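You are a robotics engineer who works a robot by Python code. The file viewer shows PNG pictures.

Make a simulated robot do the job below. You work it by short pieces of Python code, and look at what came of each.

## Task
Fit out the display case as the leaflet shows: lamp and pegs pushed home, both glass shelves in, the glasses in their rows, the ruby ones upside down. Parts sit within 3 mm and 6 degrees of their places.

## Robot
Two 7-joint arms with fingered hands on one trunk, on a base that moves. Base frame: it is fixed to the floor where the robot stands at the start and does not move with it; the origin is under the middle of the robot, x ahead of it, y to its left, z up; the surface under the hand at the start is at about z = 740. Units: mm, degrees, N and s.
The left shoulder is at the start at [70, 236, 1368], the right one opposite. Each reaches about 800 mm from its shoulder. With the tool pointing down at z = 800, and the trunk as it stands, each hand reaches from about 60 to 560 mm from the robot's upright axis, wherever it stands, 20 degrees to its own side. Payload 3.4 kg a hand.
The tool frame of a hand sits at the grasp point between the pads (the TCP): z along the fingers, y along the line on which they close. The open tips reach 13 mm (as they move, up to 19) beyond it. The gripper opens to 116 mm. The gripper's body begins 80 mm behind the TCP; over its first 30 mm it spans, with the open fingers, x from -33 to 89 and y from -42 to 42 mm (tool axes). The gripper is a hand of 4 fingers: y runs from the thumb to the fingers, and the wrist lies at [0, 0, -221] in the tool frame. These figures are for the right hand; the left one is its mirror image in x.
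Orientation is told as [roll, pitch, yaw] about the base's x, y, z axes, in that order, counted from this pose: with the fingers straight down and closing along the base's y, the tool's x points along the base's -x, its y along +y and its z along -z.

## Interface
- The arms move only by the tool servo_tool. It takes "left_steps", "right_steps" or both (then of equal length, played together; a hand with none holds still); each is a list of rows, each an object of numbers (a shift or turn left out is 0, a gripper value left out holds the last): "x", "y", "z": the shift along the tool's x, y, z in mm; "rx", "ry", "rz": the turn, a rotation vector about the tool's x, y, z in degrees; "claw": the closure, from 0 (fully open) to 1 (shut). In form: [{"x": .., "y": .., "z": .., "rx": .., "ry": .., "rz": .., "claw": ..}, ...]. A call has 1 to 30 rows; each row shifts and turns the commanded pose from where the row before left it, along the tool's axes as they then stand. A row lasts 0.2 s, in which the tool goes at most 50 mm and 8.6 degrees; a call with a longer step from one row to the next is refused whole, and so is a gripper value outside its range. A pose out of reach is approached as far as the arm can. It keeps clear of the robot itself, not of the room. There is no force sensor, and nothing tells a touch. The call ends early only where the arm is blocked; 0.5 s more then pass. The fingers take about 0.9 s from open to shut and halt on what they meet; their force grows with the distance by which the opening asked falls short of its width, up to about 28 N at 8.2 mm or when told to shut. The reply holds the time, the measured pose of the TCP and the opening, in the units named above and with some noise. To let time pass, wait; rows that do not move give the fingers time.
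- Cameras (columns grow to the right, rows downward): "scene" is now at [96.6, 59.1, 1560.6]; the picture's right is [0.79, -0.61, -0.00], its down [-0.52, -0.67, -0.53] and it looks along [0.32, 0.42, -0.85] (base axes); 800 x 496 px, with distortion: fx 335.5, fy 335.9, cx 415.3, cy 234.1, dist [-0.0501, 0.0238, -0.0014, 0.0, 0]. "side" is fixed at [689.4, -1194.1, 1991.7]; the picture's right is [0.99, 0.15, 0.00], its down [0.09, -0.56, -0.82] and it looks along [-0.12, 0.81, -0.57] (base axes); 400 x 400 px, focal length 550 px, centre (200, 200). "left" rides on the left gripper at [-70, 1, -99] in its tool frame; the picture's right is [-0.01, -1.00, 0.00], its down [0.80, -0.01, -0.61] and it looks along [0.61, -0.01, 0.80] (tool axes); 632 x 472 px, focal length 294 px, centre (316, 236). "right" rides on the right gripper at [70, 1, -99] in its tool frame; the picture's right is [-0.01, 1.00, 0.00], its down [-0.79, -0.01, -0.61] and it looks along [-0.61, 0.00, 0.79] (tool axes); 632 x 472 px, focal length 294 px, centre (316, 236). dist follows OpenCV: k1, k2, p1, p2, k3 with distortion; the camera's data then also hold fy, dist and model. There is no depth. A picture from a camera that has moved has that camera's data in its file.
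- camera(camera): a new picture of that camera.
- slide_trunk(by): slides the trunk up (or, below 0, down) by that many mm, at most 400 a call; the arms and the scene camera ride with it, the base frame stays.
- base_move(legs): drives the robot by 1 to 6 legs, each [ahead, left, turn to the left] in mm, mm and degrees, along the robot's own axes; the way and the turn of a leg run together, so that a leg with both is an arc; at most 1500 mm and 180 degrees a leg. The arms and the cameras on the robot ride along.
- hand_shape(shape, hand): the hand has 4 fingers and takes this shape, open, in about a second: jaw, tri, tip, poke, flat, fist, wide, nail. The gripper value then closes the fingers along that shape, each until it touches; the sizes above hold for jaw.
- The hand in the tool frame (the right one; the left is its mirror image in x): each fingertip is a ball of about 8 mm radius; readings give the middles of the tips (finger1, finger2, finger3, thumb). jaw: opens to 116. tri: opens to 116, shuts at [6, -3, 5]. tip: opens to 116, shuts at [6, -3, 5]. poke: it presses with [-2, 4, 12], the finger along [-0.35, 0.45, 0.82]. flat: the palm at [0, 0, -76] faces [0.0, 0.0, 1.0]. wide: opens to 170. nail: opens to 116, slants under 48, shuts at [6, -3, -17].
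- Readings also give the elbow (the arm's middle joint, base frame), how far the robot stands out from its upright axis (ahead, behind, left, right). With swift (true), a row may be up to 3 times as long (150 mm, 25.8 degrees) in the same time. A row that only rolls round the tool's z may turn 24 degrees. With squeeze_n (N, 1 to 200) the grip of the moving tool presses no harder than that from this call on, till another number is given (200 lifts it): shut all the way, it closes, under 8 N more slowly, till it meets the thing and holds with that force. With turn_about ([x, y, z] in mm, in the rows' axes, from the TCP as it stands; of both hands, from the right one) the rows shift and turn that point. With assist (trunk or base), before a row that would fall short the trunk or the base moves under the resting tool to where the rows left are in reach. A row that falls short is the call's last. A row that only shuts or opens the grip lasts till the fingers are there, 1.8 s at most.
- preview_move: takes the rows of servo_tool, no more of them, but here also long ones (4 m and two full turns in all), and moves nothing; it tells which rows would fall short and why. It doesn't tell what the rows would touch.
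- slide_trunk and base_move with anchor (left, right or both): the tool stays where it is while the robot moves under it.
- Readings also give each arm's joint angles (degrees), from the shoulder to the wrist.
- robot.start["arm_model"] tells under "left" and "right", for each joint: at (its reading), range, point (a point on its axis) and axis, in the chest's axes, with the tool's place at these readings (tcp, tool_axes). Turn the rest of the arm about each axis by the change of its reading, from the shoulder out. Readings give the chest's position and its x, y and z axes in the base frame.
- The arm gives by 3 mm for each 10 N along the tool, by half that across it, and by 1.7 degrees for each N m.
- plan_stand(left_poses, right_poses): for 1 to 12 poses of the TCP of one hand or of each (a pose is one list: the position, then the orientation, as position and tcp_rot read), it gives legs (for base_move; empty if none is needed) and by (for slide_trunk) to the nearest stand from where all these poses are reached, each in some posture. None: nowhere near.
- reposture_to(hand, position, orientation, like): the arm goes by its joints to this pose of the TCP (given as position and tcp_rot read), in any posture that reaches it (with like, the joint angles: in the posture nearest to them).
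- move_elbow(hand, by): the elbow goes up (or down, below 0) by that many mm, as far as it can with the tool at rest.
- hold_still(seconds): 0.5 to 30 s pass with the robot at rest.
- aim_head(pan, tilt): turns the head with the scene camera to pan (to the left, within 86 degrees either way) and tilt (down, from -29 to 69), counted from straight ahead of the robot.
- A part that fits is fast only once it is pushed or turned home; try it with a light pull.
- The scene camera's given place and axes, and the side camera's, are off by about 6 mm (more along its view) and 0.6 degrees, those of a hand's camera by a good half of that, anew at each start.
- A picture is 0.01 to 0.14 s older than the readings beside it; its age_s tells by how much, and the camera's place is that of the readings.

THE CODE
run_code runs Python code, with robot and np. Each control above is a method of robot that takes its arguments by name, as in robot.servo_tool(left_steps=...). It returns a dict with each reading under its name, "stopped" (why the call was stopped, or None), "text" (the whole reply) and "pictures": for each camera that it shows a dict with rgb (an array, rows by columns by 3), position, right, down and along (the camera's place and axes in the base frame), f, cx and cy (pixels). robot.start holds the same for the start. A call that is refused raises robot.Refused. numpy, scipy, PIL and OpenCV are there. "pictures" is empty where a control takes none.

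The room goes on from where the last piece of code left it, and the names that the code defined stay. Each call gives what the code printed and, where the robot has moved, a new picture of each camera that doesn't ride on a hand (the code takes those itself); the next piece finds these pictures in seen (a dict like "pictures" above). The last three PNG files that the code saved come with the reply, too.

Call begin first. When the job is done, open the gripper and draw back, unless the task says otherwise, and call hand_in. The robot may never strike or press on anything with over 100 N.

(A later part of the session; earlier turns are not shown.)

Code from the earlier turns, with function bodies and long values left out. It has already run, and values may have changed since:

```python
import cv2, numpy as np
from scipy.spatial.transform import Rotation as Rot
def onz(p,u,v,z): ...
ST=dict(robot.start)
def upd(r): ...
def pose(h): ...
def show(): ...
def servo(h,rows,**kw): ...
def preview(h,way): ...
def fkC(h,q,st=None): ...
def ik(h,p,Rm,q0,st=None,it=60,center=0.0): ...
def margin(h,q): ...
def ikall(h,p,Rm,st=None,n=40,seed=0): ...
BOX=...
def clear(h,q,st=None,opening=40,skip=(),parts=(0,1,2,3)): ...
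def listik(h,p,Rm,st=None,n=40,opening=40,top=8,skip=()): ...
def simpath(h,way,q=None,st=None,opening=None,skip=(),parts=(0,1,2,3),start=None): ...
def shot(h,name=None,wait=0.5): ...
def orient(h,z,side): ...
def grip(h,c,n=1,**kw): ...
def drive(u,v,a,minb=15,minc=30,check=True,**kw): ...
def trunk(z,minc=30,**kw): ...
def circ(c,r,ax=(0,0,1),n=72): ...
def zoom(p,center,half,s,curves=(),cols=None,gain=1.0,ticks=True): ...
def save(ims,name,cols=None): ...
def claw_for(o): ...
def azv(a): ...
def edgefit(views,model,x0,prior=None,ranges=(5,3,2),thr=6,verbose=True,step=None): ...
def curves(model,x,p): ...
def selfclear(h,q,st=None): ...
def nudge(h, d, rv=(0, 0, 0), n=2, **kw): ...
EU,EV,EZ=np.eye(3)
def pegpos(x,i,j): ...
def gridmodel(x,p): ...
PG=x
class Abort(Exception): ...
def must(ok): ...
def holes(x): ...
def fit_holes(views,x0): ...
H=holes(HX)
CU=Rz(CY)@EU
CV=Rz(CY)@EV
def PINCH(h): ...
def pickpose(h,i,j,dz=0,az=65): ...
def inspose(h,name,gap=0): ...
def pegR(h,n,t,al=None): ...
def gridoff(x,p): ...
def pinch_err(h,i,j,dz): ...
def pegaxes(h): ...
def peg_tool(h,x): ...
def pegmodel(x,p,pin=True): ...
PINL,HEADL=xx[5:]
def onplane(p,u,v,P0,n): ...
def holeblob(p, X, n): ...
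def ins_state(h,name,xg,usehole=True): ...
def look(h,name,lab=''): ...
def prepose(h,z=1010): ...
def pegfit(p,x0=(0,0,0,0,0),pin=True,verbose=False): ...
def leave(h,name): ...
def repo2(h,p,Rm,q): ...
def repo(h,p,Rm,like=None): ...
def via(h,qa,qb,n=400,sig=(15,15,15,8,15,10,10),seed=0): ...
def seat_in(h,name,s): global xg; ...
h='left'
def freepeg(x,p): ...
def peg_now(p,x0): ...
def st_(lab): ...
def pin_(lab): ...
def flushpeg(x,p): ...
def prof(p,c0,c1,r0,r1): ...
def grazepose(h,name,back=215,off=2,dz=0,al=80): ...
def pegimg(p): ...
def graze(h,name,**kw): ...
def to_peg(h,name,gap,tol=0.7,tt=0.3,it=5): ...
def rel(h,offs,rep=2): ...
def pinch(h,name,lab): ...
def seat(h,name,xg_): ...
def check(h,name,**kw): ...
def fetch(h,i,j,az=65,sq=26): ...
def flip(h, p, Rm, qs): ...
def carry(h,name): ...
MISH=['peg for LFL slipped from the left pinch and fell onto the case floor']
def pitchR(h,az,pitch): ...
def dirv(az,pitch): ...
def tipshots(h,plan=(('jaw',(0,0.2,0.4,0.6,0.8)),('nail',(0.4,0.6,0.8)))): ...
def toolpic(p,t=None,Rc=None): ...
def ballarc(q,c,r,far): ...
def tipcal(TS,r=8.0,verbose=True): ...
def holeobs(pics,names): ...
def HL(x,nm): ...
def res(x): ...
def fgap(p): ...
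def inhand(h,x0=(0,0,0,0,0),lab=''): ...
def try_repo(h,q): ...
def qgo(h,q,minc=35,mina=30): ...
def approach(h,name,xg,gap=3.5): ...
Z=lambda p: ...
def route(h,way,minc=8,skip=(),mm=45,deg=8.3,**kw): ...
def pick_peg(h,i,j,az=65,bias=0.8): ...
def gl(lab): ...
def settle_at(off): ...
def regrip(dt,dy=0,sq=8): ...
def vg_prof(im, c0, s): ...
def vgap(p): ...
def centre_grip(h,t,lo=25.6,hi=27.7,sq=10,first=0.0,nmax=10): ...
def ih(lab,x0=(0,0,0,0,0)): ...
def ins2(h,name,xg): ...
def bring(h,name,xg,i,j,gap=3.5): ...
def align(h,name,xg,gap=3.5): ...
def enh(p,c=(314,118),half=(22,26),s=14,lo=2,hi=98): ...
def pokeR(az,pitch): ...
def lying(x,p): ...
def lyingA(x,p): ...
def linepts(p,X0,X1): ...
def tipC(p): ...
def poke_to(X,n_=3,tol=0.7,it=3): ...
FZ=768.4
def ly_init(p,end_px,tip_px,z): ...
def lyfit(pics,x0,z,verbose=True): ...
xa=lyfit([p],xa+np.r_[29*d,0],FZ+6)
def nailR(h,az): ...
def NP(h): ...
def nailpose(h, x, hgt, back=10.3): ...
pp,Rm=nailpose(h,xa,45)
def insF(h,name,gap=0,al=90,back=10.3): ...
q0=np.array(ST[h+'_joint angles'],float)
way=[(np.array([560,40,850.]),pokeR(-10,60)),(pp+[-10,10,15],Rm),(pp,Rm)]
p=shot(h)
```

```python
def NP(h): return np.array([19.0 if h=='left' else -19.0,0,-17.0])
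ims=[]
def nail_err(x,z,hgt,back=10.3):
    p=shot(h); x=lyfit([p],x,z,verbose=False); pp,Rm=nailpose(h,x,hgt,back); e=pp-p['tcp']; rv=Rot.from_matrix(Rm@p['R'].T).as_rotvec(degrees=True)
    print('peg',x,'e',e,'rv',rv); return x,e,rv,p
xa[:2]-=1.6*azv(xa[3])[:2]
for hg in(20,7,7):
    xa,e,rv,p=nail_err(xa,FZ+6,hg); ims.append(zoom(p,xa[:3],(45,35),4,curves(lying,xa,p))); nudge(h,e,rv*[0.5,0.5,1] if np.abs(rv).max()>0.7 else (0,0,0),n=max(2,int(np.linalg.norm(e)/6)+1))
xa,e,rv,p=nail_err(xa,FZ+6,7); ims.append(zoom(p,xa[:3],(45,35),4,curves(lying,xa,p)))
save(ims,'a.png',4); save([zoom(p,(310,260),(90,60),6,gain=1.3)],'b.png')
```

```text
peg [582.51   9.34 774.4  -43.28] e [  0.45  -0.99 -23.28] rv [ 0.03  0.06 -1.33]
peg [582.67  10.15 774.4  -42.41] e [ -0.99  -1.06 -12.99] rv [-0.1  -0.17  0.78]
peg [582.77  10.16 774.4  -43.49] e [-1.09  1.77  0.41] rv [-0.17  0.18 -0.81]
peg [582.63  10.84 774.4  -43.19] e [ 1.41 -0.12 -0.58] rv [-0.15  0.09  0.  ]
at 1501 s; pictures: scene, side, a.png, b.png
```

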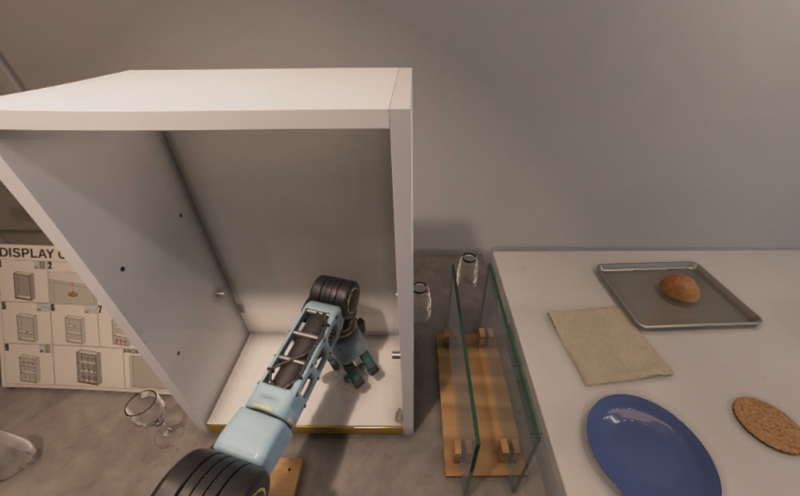

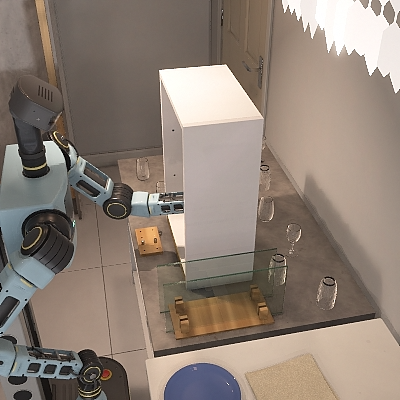

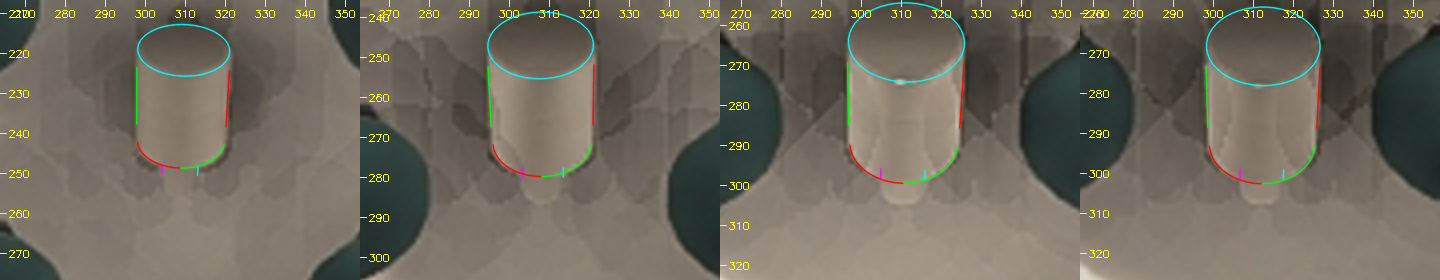

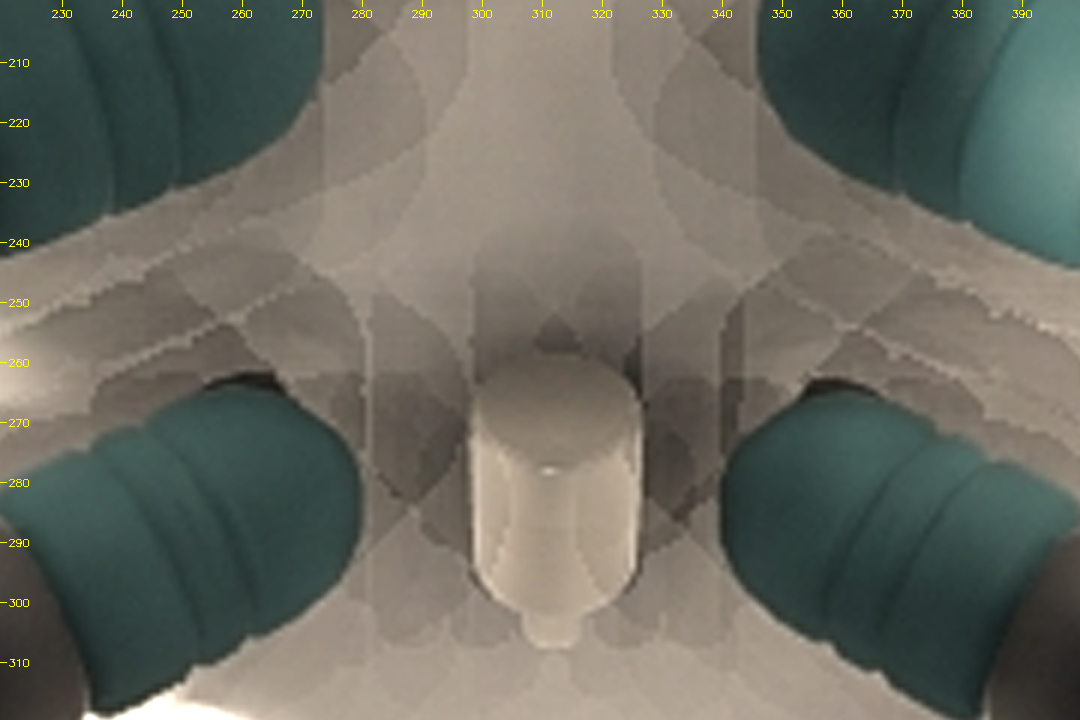

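```python
ims=[]
def ZF(p): ims.append(zoom(p,(311,282),(42,36),5,gain=1.3))
nudge(h,np.r_[e[:2]*0.7,-3.0],n=2); p=shot(h); print(p['tcp'][2]+17-FZ,p['tips'][2])
for k in range(2):
    nudge(h,(0,0,-1.7),n=2); p=shot(h); print(p['tcp'][2]+17-FZ,p['tips'][2])
ZF(p)
grip(h,1,squeeze_n=5); p=shot(h,wait=0); print('shut',p['tcp'][2]+17-FZ,p['tips'],ST[h+'_opening']); ZF(p)
nudge(h,(0,0,8),n=2); p=shot(h,wait=0); print('lift',p['tcp'][2]+17-FZ,p['tips'],ST[h+'_opening']); ZF(p)
save(ims,'a.png',3)
```

```text
10.13180308440269 [ 18.6 -19.9 -17. ]
9.848812793098887 [ 18.6 -19.9 -17. ]
9.95618133297046 [ 19.7 -20.1 -18.4]
shut 9.697971430340317 [[-18.9  10.9 -17.3]
 [ 19.7  12.3 -17. ]
 [ 19.2 -13.3 -17.2]
 [-19.4 -10.7 -16.4]] 6.7
lift 15.259888508763197 [[-18.9   6.8 -18.5]
 [ 19.5  11.  -18. ]
 [ 18.6 -12.  -18.3]
 [-19.1  -5.8 -18.9]] 2.2
at 1507 s; pictures: scene, side, a.png
```

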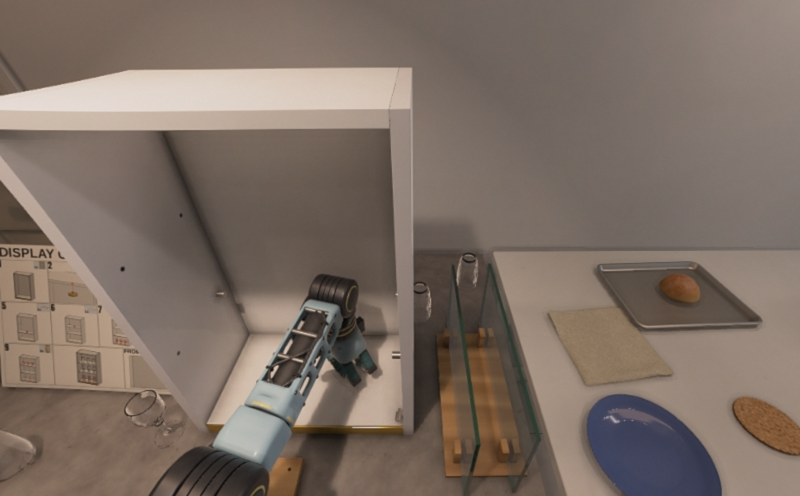

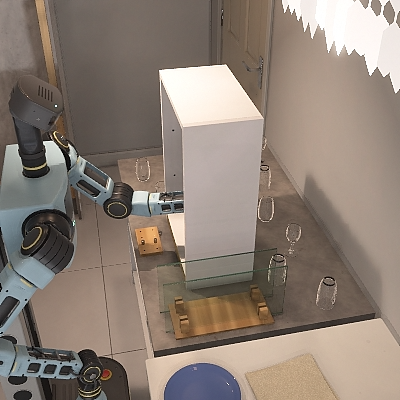

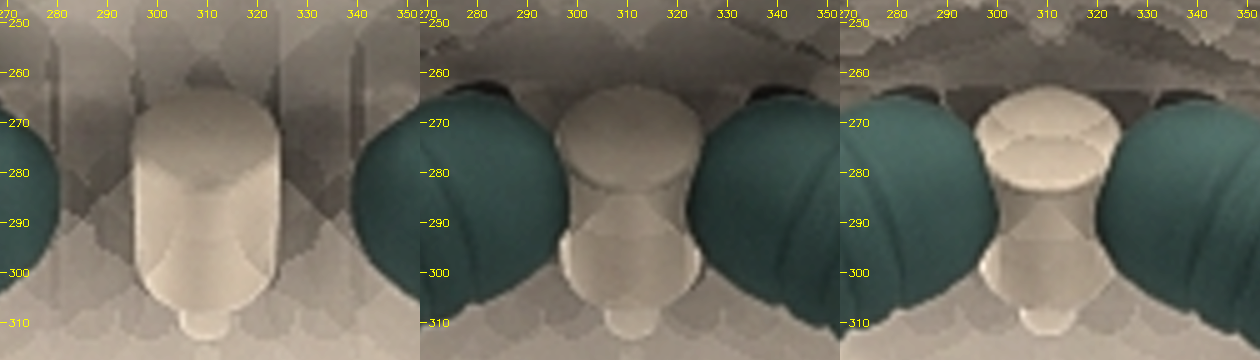

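```python
ims=[]
def nf(lab):
    p=shot(h,wait=0); T=p['tips']; print(lab,ST['t'],'half',(T[1,1]-T[2,1])/2,'z',T[1:3,2],ST[h+'_opening']); ZF(p); return p
upd(robot.hold_still(seconds=8)); nf('8s')
servo(h,[{},{},{}],squeeze_n=14); nf('14N')
upd(robot.hold_still(seconds=5)); nf('14N 5s')
servo(h,[{},{},{}],squeeze_n=22); nf('22N')
upd(robot.hold_still(seconds=5)); nf('22N 5s')
rel(h,[3*CU,3*CV,-3*CU,-3*CV]*3+[np.zeros(3)],rep=1); nf('shaken')
save(ims,'a.png',3)
```

```text
8s 1514.6 half 11.5 z [-18.  -18.3] 2.2
14N 1515.3 half 10.5 z [-17.4 -19.3] 1.8
14N 5s 1520.3 half 10.5 z [-17.4 -19.3] 1.8
22N 1521.4 half 4.6 z [-21.1 -21.9] 0.1
22N 5s 1526.4 half 4.6 z [-21.1 -21.9] 0.1
shaken 1529.6 half 6.2 z [-18.8 -21.9] 0.1
at 1530 s; pictures: scene, side, a.png
```

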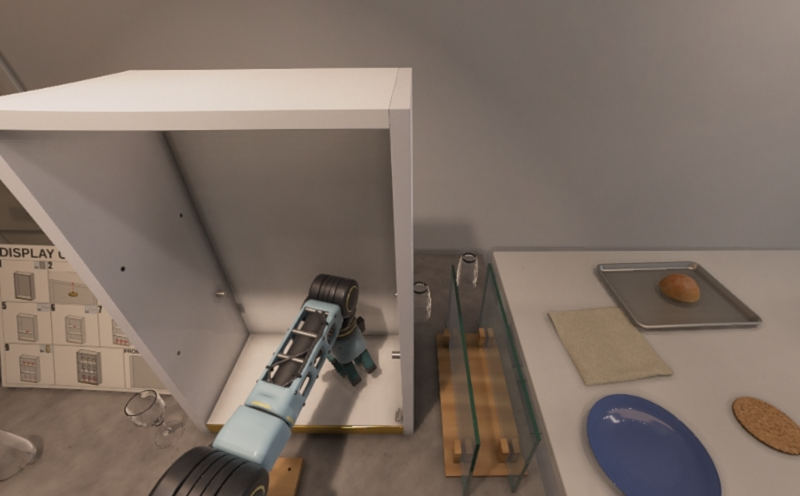

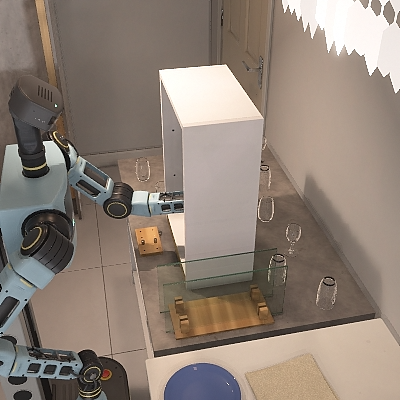

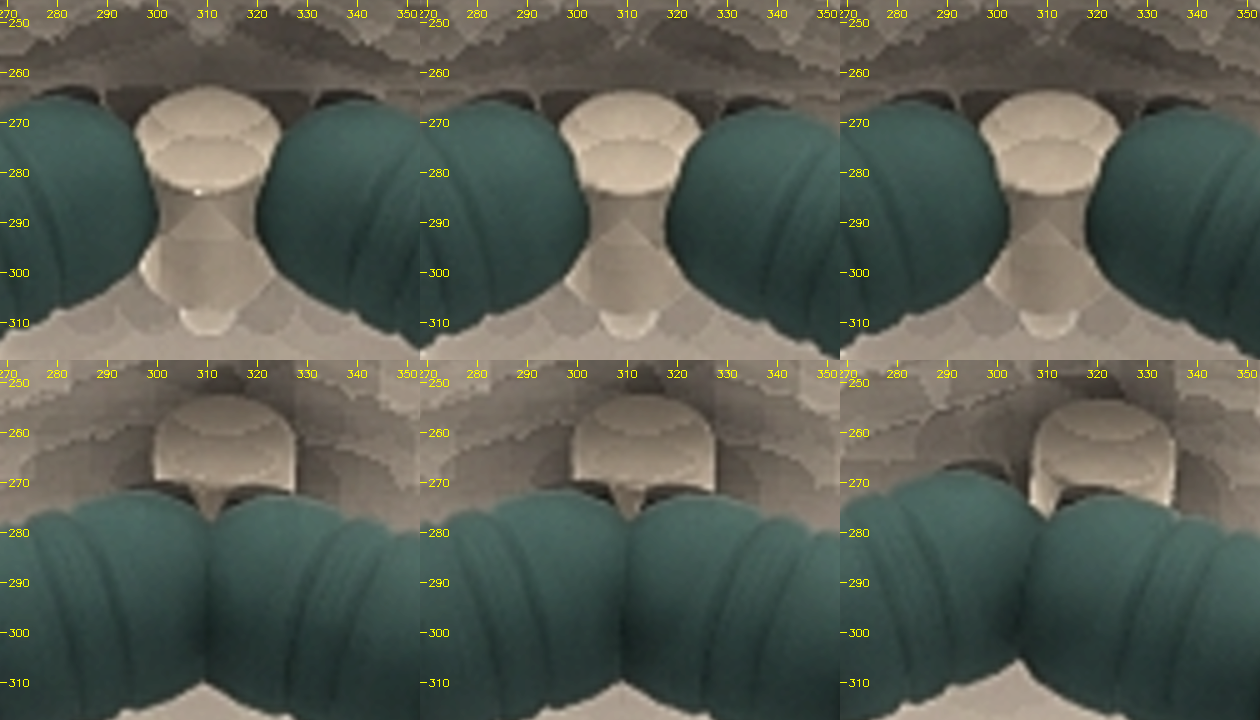

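```python
ims=[]
nudge(h,(0,0,14),n=3); grip(h,claw_for(23),n=4,squeeze_n=200)
def nail_pick(xa,z,hov=(7,7),back=10.3):
    for hg in hov:
        xa,e,rv,p=nail_err(xa,z,hg,back); ims.append(zoom(p,xa[:3],(42,36),5,curves(lying,xa,p),gain=1.2))
        nudge(h,e,rv*[0.5,0.5,1] if np.abs(rv).max()>1.2 else (0,0,0),n=max(2,int(np.linalg.norm(e)/6)+1))
    xa,e,rv,p=nail_err(xa,z,7,back)
    nudge(h,np.r_[e[:2]*0.7,e[2]-5.0],n=4); p=shot(h,wait=0); print('down',p['tcp'][2]+17-(z-6)); ZF(p)
    grip(h,1,squeeze_n=5); nudge(h,(0,0,14),n=3); return nf('lifted')
p=shot(h); xa=lyfit([p],xa,FZ+6); save([zoom(p,xa[:3],(42,36),5,curves(lying,xa,p),gain=1.2)],'a.png')
```

```text
edgefit [581.98  11.   -46.43] n 94 med 0.55 inl 0.6
at 1533 s; pictures: scene, side, a.png
```

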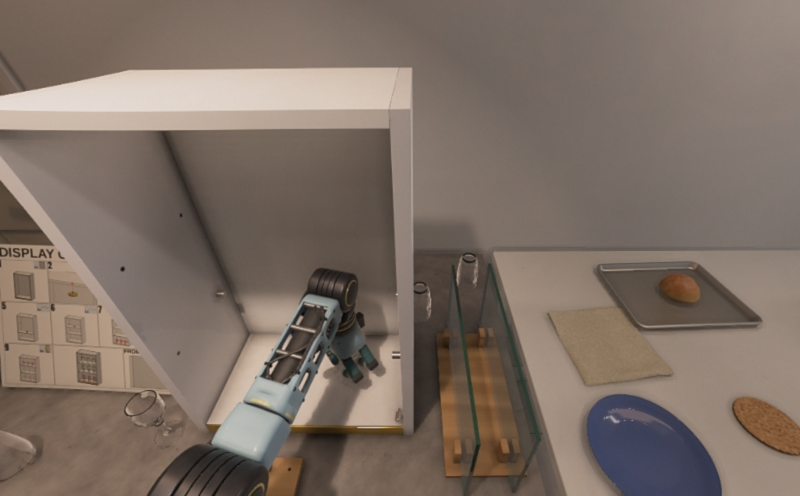

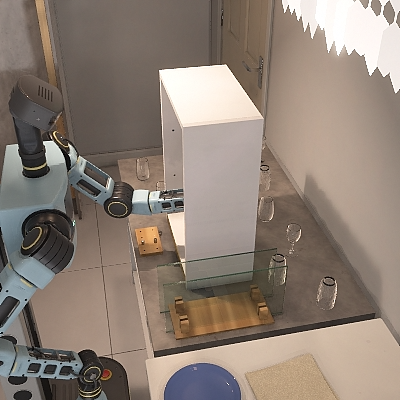

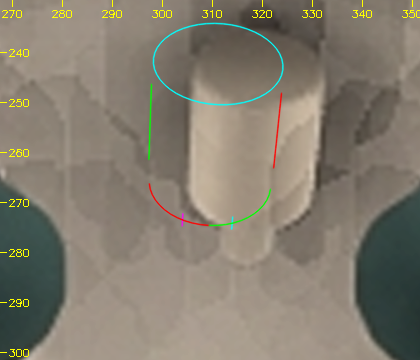

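```python
xa=lyfit([p],ly_init(p,(319,245),(317,279),FZ+6),FZ+6); print(xa)
def blockpose(h,i,j,gap,az=0,pitch=4,back=10.3,o=3.8):
    Rm=pitchR(h,az,pitch); side=-Rm[:,0] if h=='left' else Rm[:,0]   # camera side (up)
    tipT=NP(h)+np.array([(back+PINL)*(1 if h=='left' else -1),0,o])
    return pegpos(PG,i,j)+[0,0,753.5+gap]-Rm@tipT,Rm
print([np.round(pegpos(PG,i,j),1) for i in(0,1) for j in range(4)])
for ij,az in(((0,3),0),((0,3),-20),((0,2),-15),((0,0),0)):
    pp,Rm=blockpose(h,*ij,-4,az); print(ij,az,pp)
    for q in ikall(h,pp,Rm,None,30)[:5]: print('  ',np.round(q),round(margin(h,q)),clear(h,q,None,12,parts=(0,1)),clear(h,q,None,12,skip=('block',)),round(selfclear(h,q,None)))
```

```text
edgefit [585.12  13.32 -46.26] n 106 med 0.25 inl 0.83
[585.12  13.32 774.4  -46.26]
[array([335.6, 104.7,   0. ]), array([335.4, 140.7,   0. ]), array([335.2, 176.7,   0. ]), array([335. , 212.7,   0. ]), array([379.8, 104.9,   0. ]), array([379.5, 140.9,   0. ]), array([379.3, 177. ,   0. ]), array([379.1, 213. ,   0. ])]
(0, 3) 0 [350.82 212.73 786.9 ]
   [ -6.  70. -73. 108.  94.  76.  52.] 36 (133.8, 'counter', 1) (18.7, 'counter', 3) 209
   [ -19.   68.  -59.  108.  -90.  -72. -128.] 36 (133.8, 'counter', 1) (18.7, 'counter', 3) 209
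   [ -34.   62.  -39.  108.  -97.  -64. -127.] 32 (133.8, 'counter', 1) (18.8, 'counter', 3) 207
   [ -48.   48.  -17.  108. -112.  -49. -123.] 18 (133.8, 'counter', 1) (18.7, 'counter', 3) 197
   [-50.   9.  10. 108.  -1.  28. 105.] 16 (133.9, 'counter', 1) (18.8, 'counter', 3) 73
(0, 3) -20 [349.86 207.31 786.9 ]
   [-11.  76. -66. 101.  72.  65.  71.] 43 (122.2, 'counter', 1) (18.7, 'counter', 3) 250
   [  2.  77. -81. 101.  75.  68.  70.] 43 (122.3, 'counter', 1) (18.7, 'counter', 3) 250
   [  -9.   76.  -68.  101. -108.  -65. -110.] 43 (122.2, 'counter', 1) (18.7, 'counter', 3) 250
   [-45.  62. -20. 101.  52.  51.  80.] 21 (122.2, 'counter', 1) (18.7, 'counter', 3) 242
   [-38.  -4.  32. 101. 118. -57. -24.] 19 (122.3, 'counter', 1) (18.8, 'counter', 3) 41
(0, 2) -15 [350.49 172.61 786.9 ]
   [ -1.  72. -78. 106.  82.  68.  58.] 38 (127.1, 'counter', 1) (18.7, 'counter', 3) 219
   [  -8.   72.  -71.  106. -100.  -66. -121.] 38 (127.1, 'counter', 1) (18.7, 'counter', 3) 219
   [-47.  51. -17. 106.  51.  43.  71.] 19 (127.1, 'counter', 1) (18.7, 'counter', 3) 209
   [-44.  -4.  22. 106. 127. -44. -34.] 19 (127.1, 'counter', 1) (18.7, 'counter', 3) 26
   [ -49.   47.  -13.  106. -134.  -41. -106.] 17 (127.2, 'counter', 1) (18.8, 'counter', 3) 202
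(0, 0) 0 [351.45 104.67 786.9 ]
   [-10.  54. -69. 110.  93.  73.  34.] 34 (133.2, 'counter', 1) (18.7, 'counter', 3) 148
   [  5.  56. -86. 110.  99.  81.  35.] 34 (133.3, 'counter', 1) (18.7, 'counter', 3) 148
   [ -33.   43.  -40.  110. -102.  -56. -144.] 28 (133.2, 'counter', 1) (18.7, 'counter', 3) 146
   [  -9.   54.  -70.  110.  -87.  -74. -146.] 26 (133.2, 'counter', 1) (18.7, 'counter', 3) 148
   [-44.  29. -24. 110.  62.  42.  43.] 22 (133.2, 'counter', 1) (18.7, 'counter', 3) 130
at 1533 s; pictures: none, as the robot has not moved
```

```python
pp,Rm=blockpose(h,0,3,45,-10); qb,ok=ik(h,pp,Rm,[-15,70,-62,106,-95,-68,-120]); print(ok,np.round(qb))
p1_,R1_=nailpose(h,xa,70); p1_=p1_+[-60,70,0]; qa,ok=ik(h,p1_,R1_,ST[h+'_joint angles']); print(ok,np.round(qa))
wayAB=[(p1_,R1_)]
for t_ in np.linspace(0,1,9)[1:]:
    q=qa+(qb-qa)*t_; a,b,_,_=fkC(h,q); print(np.round(a),np.round(b[:,2],2),np.round(-b[:,0],2),clear(h,q,None,12)); wayAB.append((a,b))
wayAB[-1]=(pp,Rm)
print(simpath(h,wayAB)); print(preview(h,wayAB))
```

```text
True [ -17.   83.  -61.  117.  -93.  -70. -122.]
False [  27.   10.  -13.   91.   16. -114. -122.]
[501. 194. 805.] [ 0.09  0.36 -0.93] [-0.71  0.67  0.19] (14.7, 'case_f', 3)
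[492. 270. 809.] [ 0.19  0.65 -0.73] [-0.7   0.62  0.37] (-11.0, 'case_l', 3)
[484. 319. 829.] [ 0.33  0.82 -0.46] [-0.64  0.56  0.53] (-12.0, 'case_l', 3)
[479. 337. 854.] [ 0.51  0.84 -0.19] [-0.54  0.49  0.69] (-12.0, 'case_l', 3)
[470. 327. 871.] [0.71 0.7  0.01] [-0.41  0.4   0.82] (-12.0, 'case_l', 3)
[450. 294. 872.] [0.89 0.45 0.1 ] [-0.25  0.29  0.92] (-8.5, 'case_l', 3)
[412. 252. 858.] [0.99 0.14 0.07] [-0.09  0.15  0.98] (16.2, 'case_l', 3)
[351. 210. 836.] [ 0.98 -0.17 -0.07] [ 0.07 -0.01  1.  ] (40.2, 'block', 3)
(np.False_, (-12.0, 'case_l', 3), array([  -7.99,   83.09,  -71.26,  116.72,  -92.29,  -71.03, -122.5 ]), 1.0)
every row is in reach
left fingertips at the last pose, as now bent (base frame): [[233.0, 335.0, 858.0], [231.0, 335.0, 820.0], [238.0, 298.0, 820.0], [241.0, 298.0, 858.0]]
at 1533 s; pictures: scene, side
```

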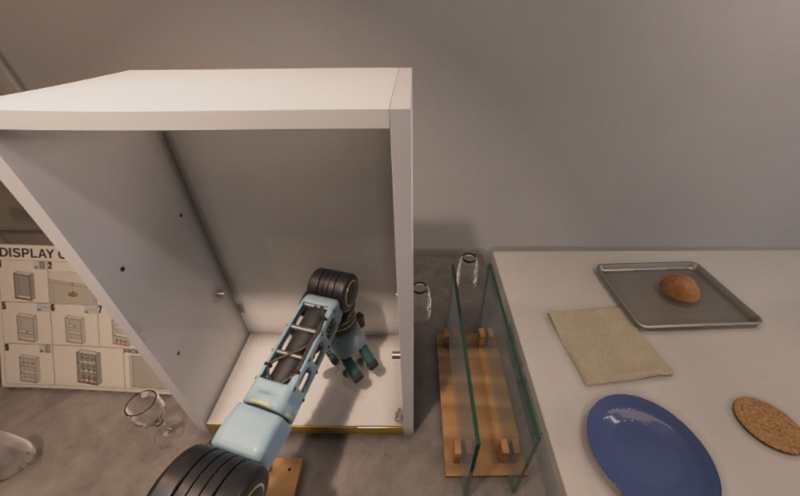

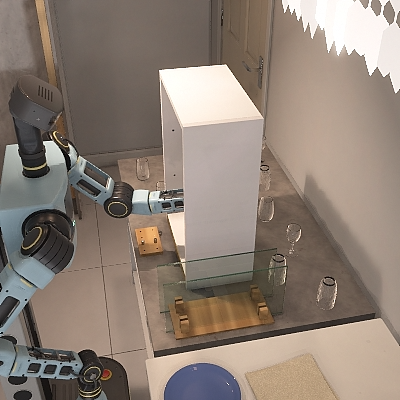

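```python
Rs=[w[1] for w in wayAB]
Ps=[nailpose(h,xa,60)[0],(550,80,815),(530,125,815),(510,160,825),(490,180,840),(470,195,850),(440,205,855),(400,210,850),pp]
wayAB=[(np.array(a,float),b) for a,b in zip(Ps,Rs)]
q=None; st_=None
for w in wayAB:
    ok,c,q,mm=simpath(h,[w],q=q,start=st_,opening=12); st_=w; print(ok,c,np.round(q),round(mm))
print(preview(h,wayAB))
```

```text
True (30.0, 'case_b', 3) [  40.   -2.  -15.   66.    9. -106. -121.] 9
True (24.8, 'case_f', 3) [  35.    3.  -27.   75.   -5. -108. -116.] 7
True (10.2, 'pegRFL', 1) [  31.    9.  -39.   81.  -17. -110. -115.] 5
True (-1.7, 'pegRFL', 1) [  27.   18.  -51.   87.  -29. -112. -117.] 3
True (16.1, 'case_r', 1) [  24.   28.  -63.   93.  -40. -111. -121.] 3
True (24.0, 'case_f', 3) [  22.   41.  -73.  101.  -50. -106. -125.] 5
True (21.1, 'block', 2) [  20.   55.  -83.  109.  -61.  -98. -128.] 10
True (17.9, 'block', 2) [  19.   70.  -92.  115.  -74.  -87. -127.] 19
True (21.9, 'block', 2) [  18.   83.  -98.  117.  -90.  -74. -123.] 27
every row is in reach
left fingertips at the last pose, as now bent (base frame): [[233.0, 335.0, 858.0], [231.0, 335.0, 821.0], [238.0, 298.0, 821.0], [241.0, 298.0, 858.0]]
at 1533 s; pictures: scene, side
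```

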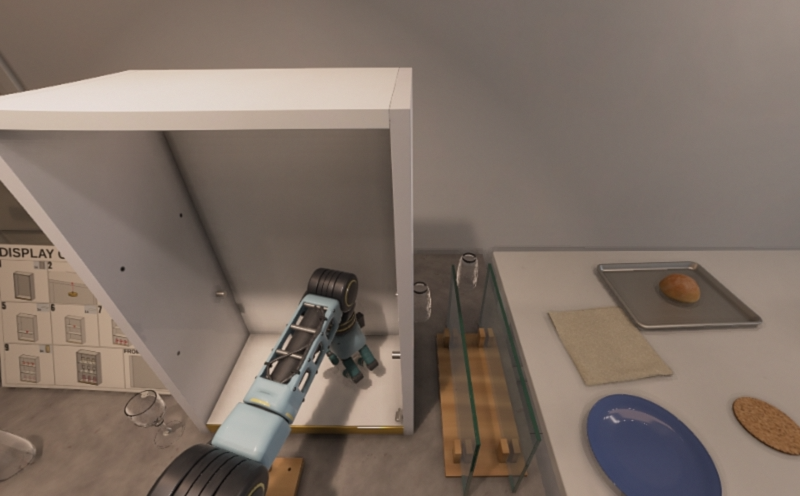

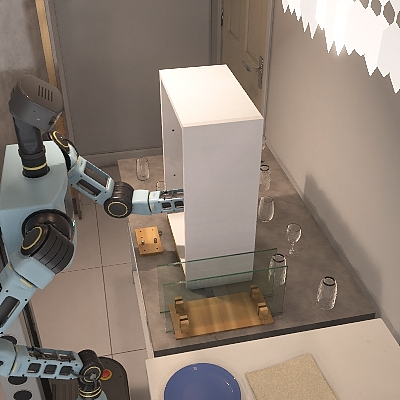

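```python
def chk(way,opening=12,skip=()):
    q=None; st_=None
    for w in way:
        ok,c,q,mm=simpath(h,[w],q=q,start=st_,opening=opening,skip=skip); st_=w; print(ok,c,np.round(q),round(mm))
    print(preview(h,way).split('\n')[0])
def W(p,az,pitch,side): return (np.array(p,float),orient(h,dirv(az,pitch),np.array(side,float)))
wayAB=[(nailpose(h,xa,45)[0]+[-15,15,0],nailpose(h,xa,45)[1]),W((555,100,825),25,65,azv(125)),W((520,165,850),28,38,azv(115)),W((450,195,865),22,18,azv(110)+0.8*EZ),W((395,208,860),8,8,azv(100)*0.4+EZ),(pp,Rm)]
chk(wayAB)
```

```text
True (19.9, 'case_f', 3) [  35.    1.  -15.   72.    9. -106. -122.] 9
True (22.9, 'case_f', 3) [  21.   12.  -21.   97.    1.  -95. -127.] 10
True (40.1, 'case_f', 3) [   2.   29.  -25.  118.  -18.  -79. -121.] 22
True (48.3, 'case_l', 3) [ -16.   54.  -33.  129.  -43.  -70. -125.] 15
True (44.2, 'case_l', 3) [ -28.   74.  -39.  128.  -69.  -68. -125.] 15
True (40.1, 'block', 3) [ -32.   81.  -45.  117.  -95.  -67. -122.] 18
every row is in reach
at 1533 s; pictures: scene, side
```

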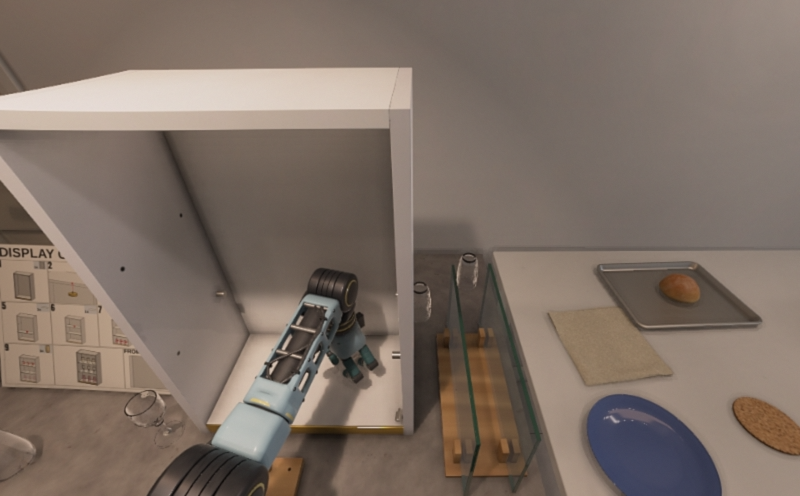

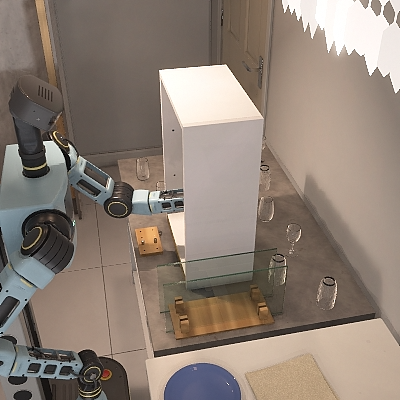

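```python
ims=[]
p=nail_pick(xa,FZ+6); T=p['tips']; must(10.3<(T[1,1]-T[2,1])/2<13.5)
must(route(h,wayAB,minc=-10,mm=30,deg=7)); p=nf('over block'); show()
save(ims,'a.png',3); save([p['rgb']],'b.png')
```

```text
peg [585.17  13.27 774.4  -46.3 ] e [  3.65   3.06 -15.81] rv [ 0.23  0.08 -2.6 ]
peg [585.78  12.04 774.4  -45.96] e [ 1.45  0.22 -1.32] rv [ 0.05 -0.31  0.16]
peg [586.27  12.31 774.4  -46.34] e [ 0.1  -0.59  0.53] rv [ 0.13 -0.27 -0.21]
down 10.668426317344483
lifted 1539.8 half 10.65 z [-17.  -17.2] 2.0
over block 1547.7 half 6.85 z [-19.6 -19.9] 0.0
left C [352.11 209.79 836.8 ] x [-0.06  0.01 -1.  ] y [0.17 0.99 0.  ] z [ 0.98 -0.17 -0.06] open 0.0 nail q [-30.9, 80.3, -46.0, 117.2, -94.6, -67.2, -123.6] elbow [  60.01  391.77 1108.6 ]
right C [ 111.03 -455.16  605.4 ] x [-0.28  0.94 -0.2 ] y [ 0.96  0.26 -0.11] z [-0.05 -0.22 -0.97] open 21.9 jaw q [-54.7, 20.1, 0.1, 114.2, 0.3, -64.4, -0.4] elbow [-117.56 -439.05 1002.6 ]
base [   6.42 -113.24    0.  ] chest z 1174.3 out [341.0, 263.0, 571.0, 390.0] t 1547.7
at 1548 s; pictures: scene, side, a.png, b.png
```

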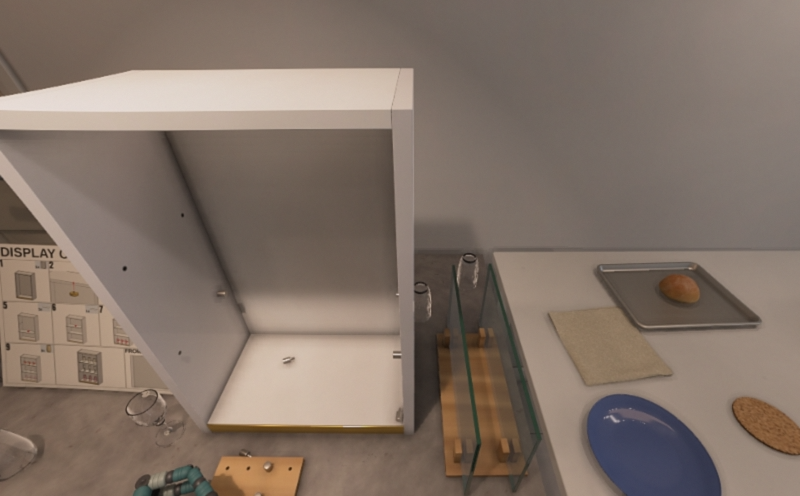

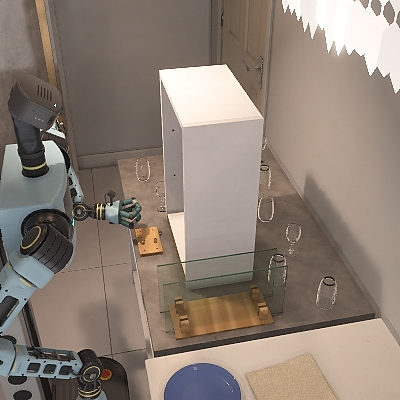

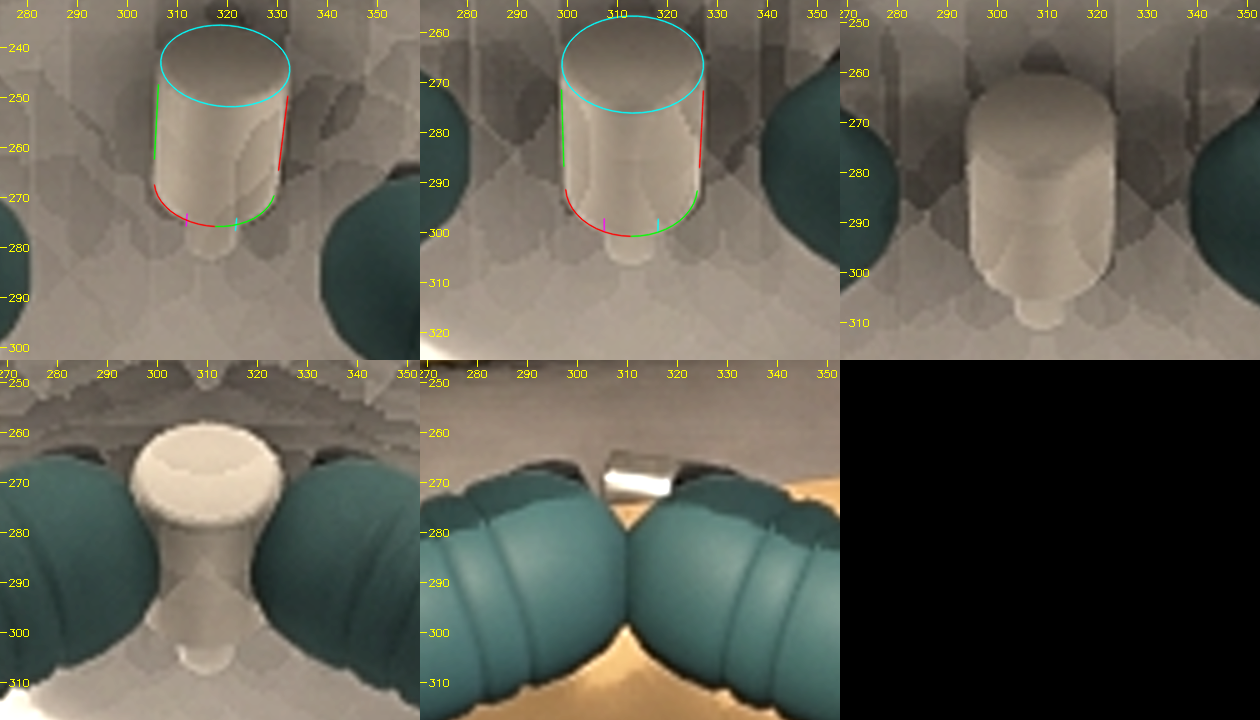

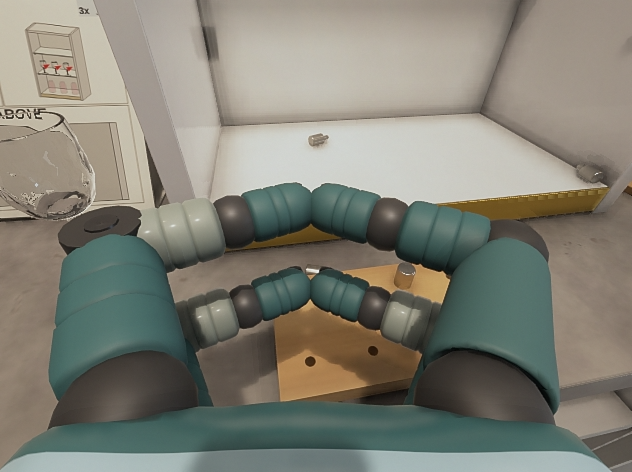

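```python
MISH.append('peg slipped once more from the nail grip, from ~5 cm, onto the case floor')
pF=p; xa=lyfit([p],ly_init(p,(310,141.5),(327,137.5),FZ+6),FZ+6); print(xa)
print(onz(p,583,170,FZ+6),onz(p,603,178,FZ+6))
upd(robot.hand_shape(shape='jaw',hand=h)); grip(h,claw_for(22),n=3,squeeze_n=200)
Rv=nailR(h,-45); pt=np.array([540,70,FZ+13+25])
must(route(h,wayAB[-2:0:-1]+[(pt+[0,10,20],Rv),(pt,Rv)],minc=8))
p=shot(h); print(p['tcp'],p['tips'])
nudge(h,(0,0,FZ+13+4-p['tcp'][2]),n=4)
for k in range(6):
    p=shot(h); print(k*1.5,'tip centre over floor',round(p['tcp'][2]-p['tips'][:,2].mean()-FZ,2),'tcp',round(p['tcp'][2]-FZ,2),p['tips'][:,2],np.abs(p['tips'][:,1]).mean())
    if k<5: nudge(h,(0,0,-1.5 if k<3 else -2),n=2)
save([zoom(p,(311,215),(100,75),5,gain=1.3)],'a.png')
nudge(h,(0,0,20),n=3)
```

```text
edgefit [583.4  159.42 -69.03] n 112 med 0.24 inl 0.88
[583.4  159.42 774.4  -69.03]
[470.32 -81.01 774.4 ] [453.74 -86.62 774.4 ]
[539.8   68.85 805.03] [[-19.2  19.2   4.8]
 [ 18.3  19.5   5.7]
 [ 19.6 -19.4   5.1]
 [-19.6 -19.6   4.9]]
0.0 tip centre over floor 10.96 tcp 16.09 [4.8 5.7 5.1 4.9] 19.425
1.5 tip centre over floor 10.61 tcp 15.73 [4.8 5.7 5.1 4.9] 19.425
3.0 tip centre over floor 10.05 tcp 15.18 [4.8 5.7 5.1 4.9] 19.425
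4.5 tip centre over floor 11.13 tcp 16.25 [4.8 5.7 5.1 4.9] 19.425
6.0 tip centre over floor 12.03 tcp 16.06 [4.8 3.5 3.8 4. ] 19.1
7.5 tip centre over floor 11.16 tcp 15.83 [3.4 5.6 4.5 5.2] 19.1
at 1567 s; pictures: scene, side, a.png
```

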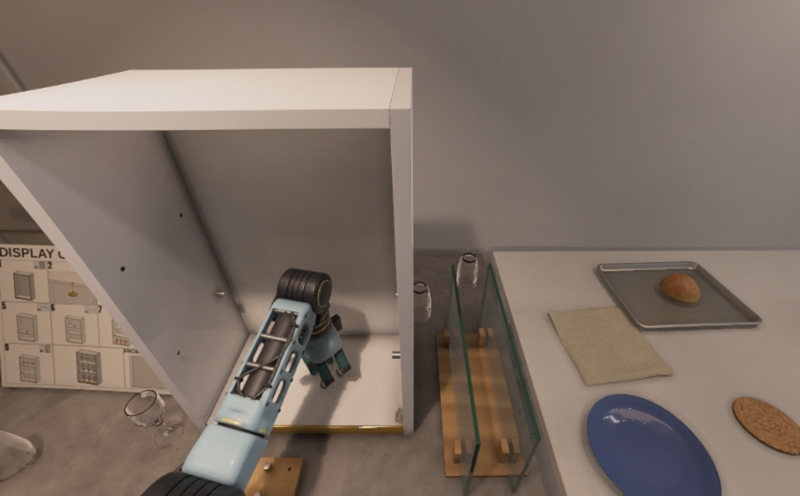

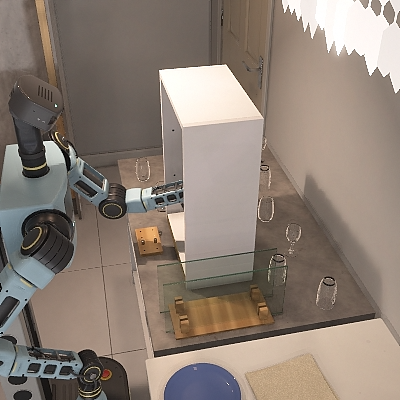

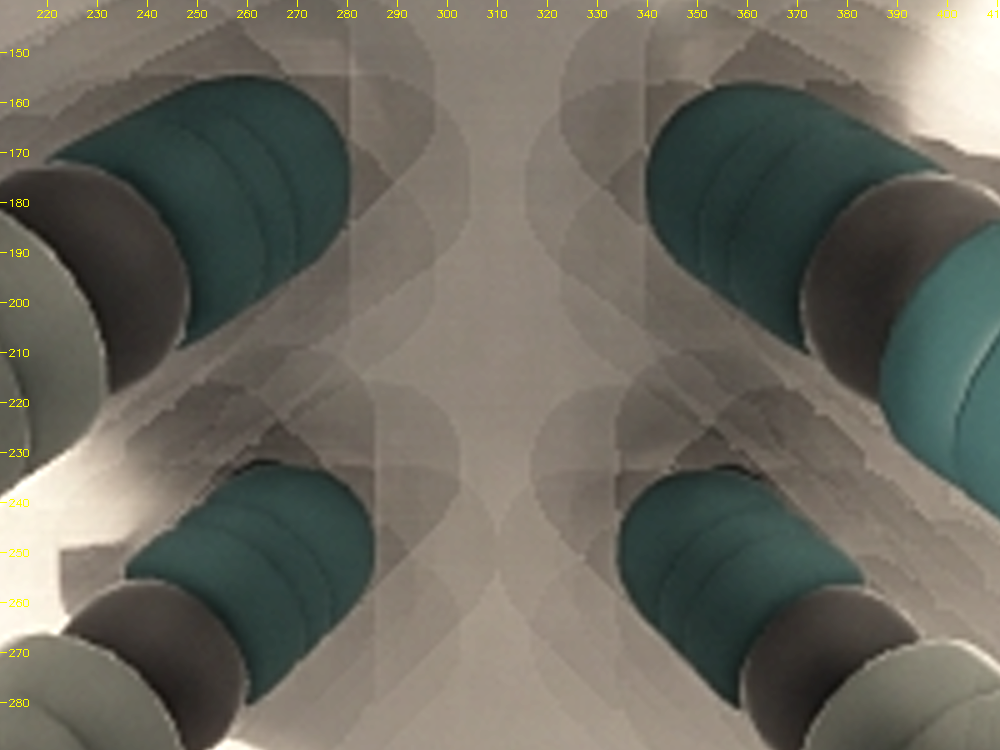

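```python
BOX['loosepegA']=((574,148,768),(592,176,781))
def contact(Rm,X,pt,start=13,steps=(2,2,2,2,2)):
    must(route(h,[(X+[0,0,start+20]-Rm@pt,Rm),(X+[0,0,start]-Rm@pt,Rm)],minc=-5)); out=[]
    for k,d in enumerate((0,)+steps):
        if d: nudge(h,(0,0,-d),n=2)
        p=shot(h,wait=0); out.append(round((p['tcp']+p['R']@pt)[2]-FZ,1))
    nudge(h,(0,0,25),n=3); return out
for pt_ in(70,47):
    print(pt_,contact(pokeR(0,pt_),np.array([500,50,FZ]),PINCH(h)))
```

```text
70 [np.float64(11.0), np.float64(10.6), np.float64(11.0), np.float64(11.1), np.float64(10.6), np.float64(11.2)]
47 [np.float64(11.8), np.float64(11.3), np.float64(11.0), np.float64(10.9), np.float64(9.7), np.float64(8.9)]
at 1582 s; pictures: scene, side
```

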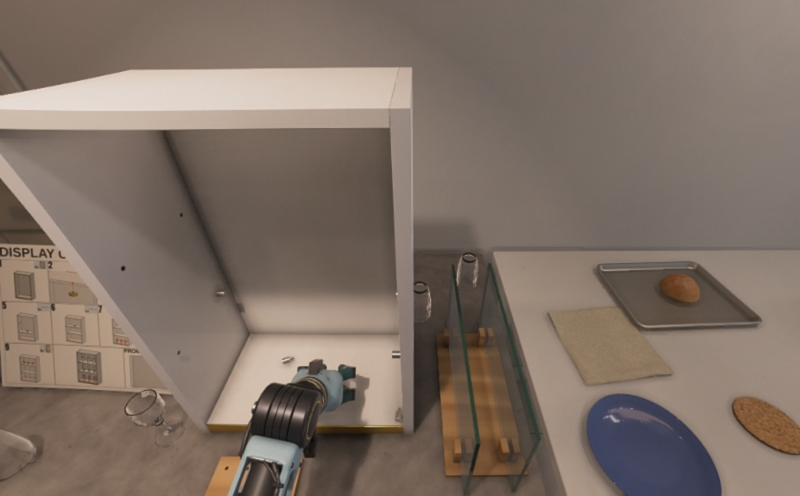

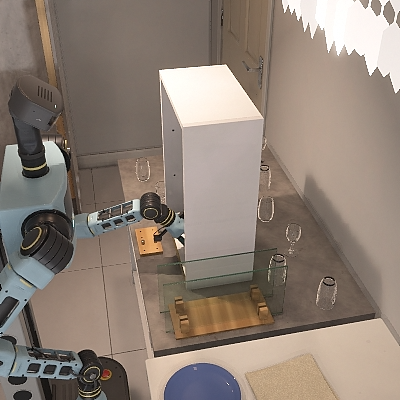

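```python
Rm=pokeR(0,47); c=xa[:3]-7*azv(xa[3]); X=np.array([c[0],c[1]-50,FZ])
must(route(h,[(X+[-20,0,45]-Rm@PINCH(h),Rm),(X+[0,0,25]-Rm@PINCH(h),Rm)],minc=0))
VB=[shot(h)]
nudge(h,(0,0,-14.5),n=4); p=shot(h); VB.append(p); print((p['tcp']+p['R']@PINCH(h)),p['tips'])
cs=[circ(p['tcp']+p['R']@t_,7.7,p['tcp']+p['R']@t_-p['position'],40) for t_ in p['tips'][[0,3]]]
save([zoom(p,(370,170),(110,45),7,cs+curves(lying,xa,p),gain=1.2)],'a.png')
nudge(h,(0,0,60),n=4); VB.append(shot(h)); nudge(h,(-30,40,30),n=4); VB.append(shot(h))
for z0 in(774.4,777.4):
    x=edgefit(VB+[pF],lying,np.r_[xa[:2],z0,xa[3]],prior=[4,4,4,10],ranges=(5,3,2,2),thr=3)
save([zoom(q,x[:3],(35,25),6,curves(lying,x,q)) for q in VB],'b.png',4)
```

```text
[578.63 117.83 779.58] [[-19.2  19.2   5.5]
 [ 17.6  19.2   4.8]
 [ 19.3 -18.9   4.4]
 [-18.1 -18.9   4.2]]
edgefit [580.77 159.01 775.41 -59.99] n 489 med 0.52 inl 0.52
edgefit [584.61 160.01 774.95 -68.36] n 374 med 0.74 inl 0.46
at 1589 s; pictures: scene, side, a.png, b.png
```

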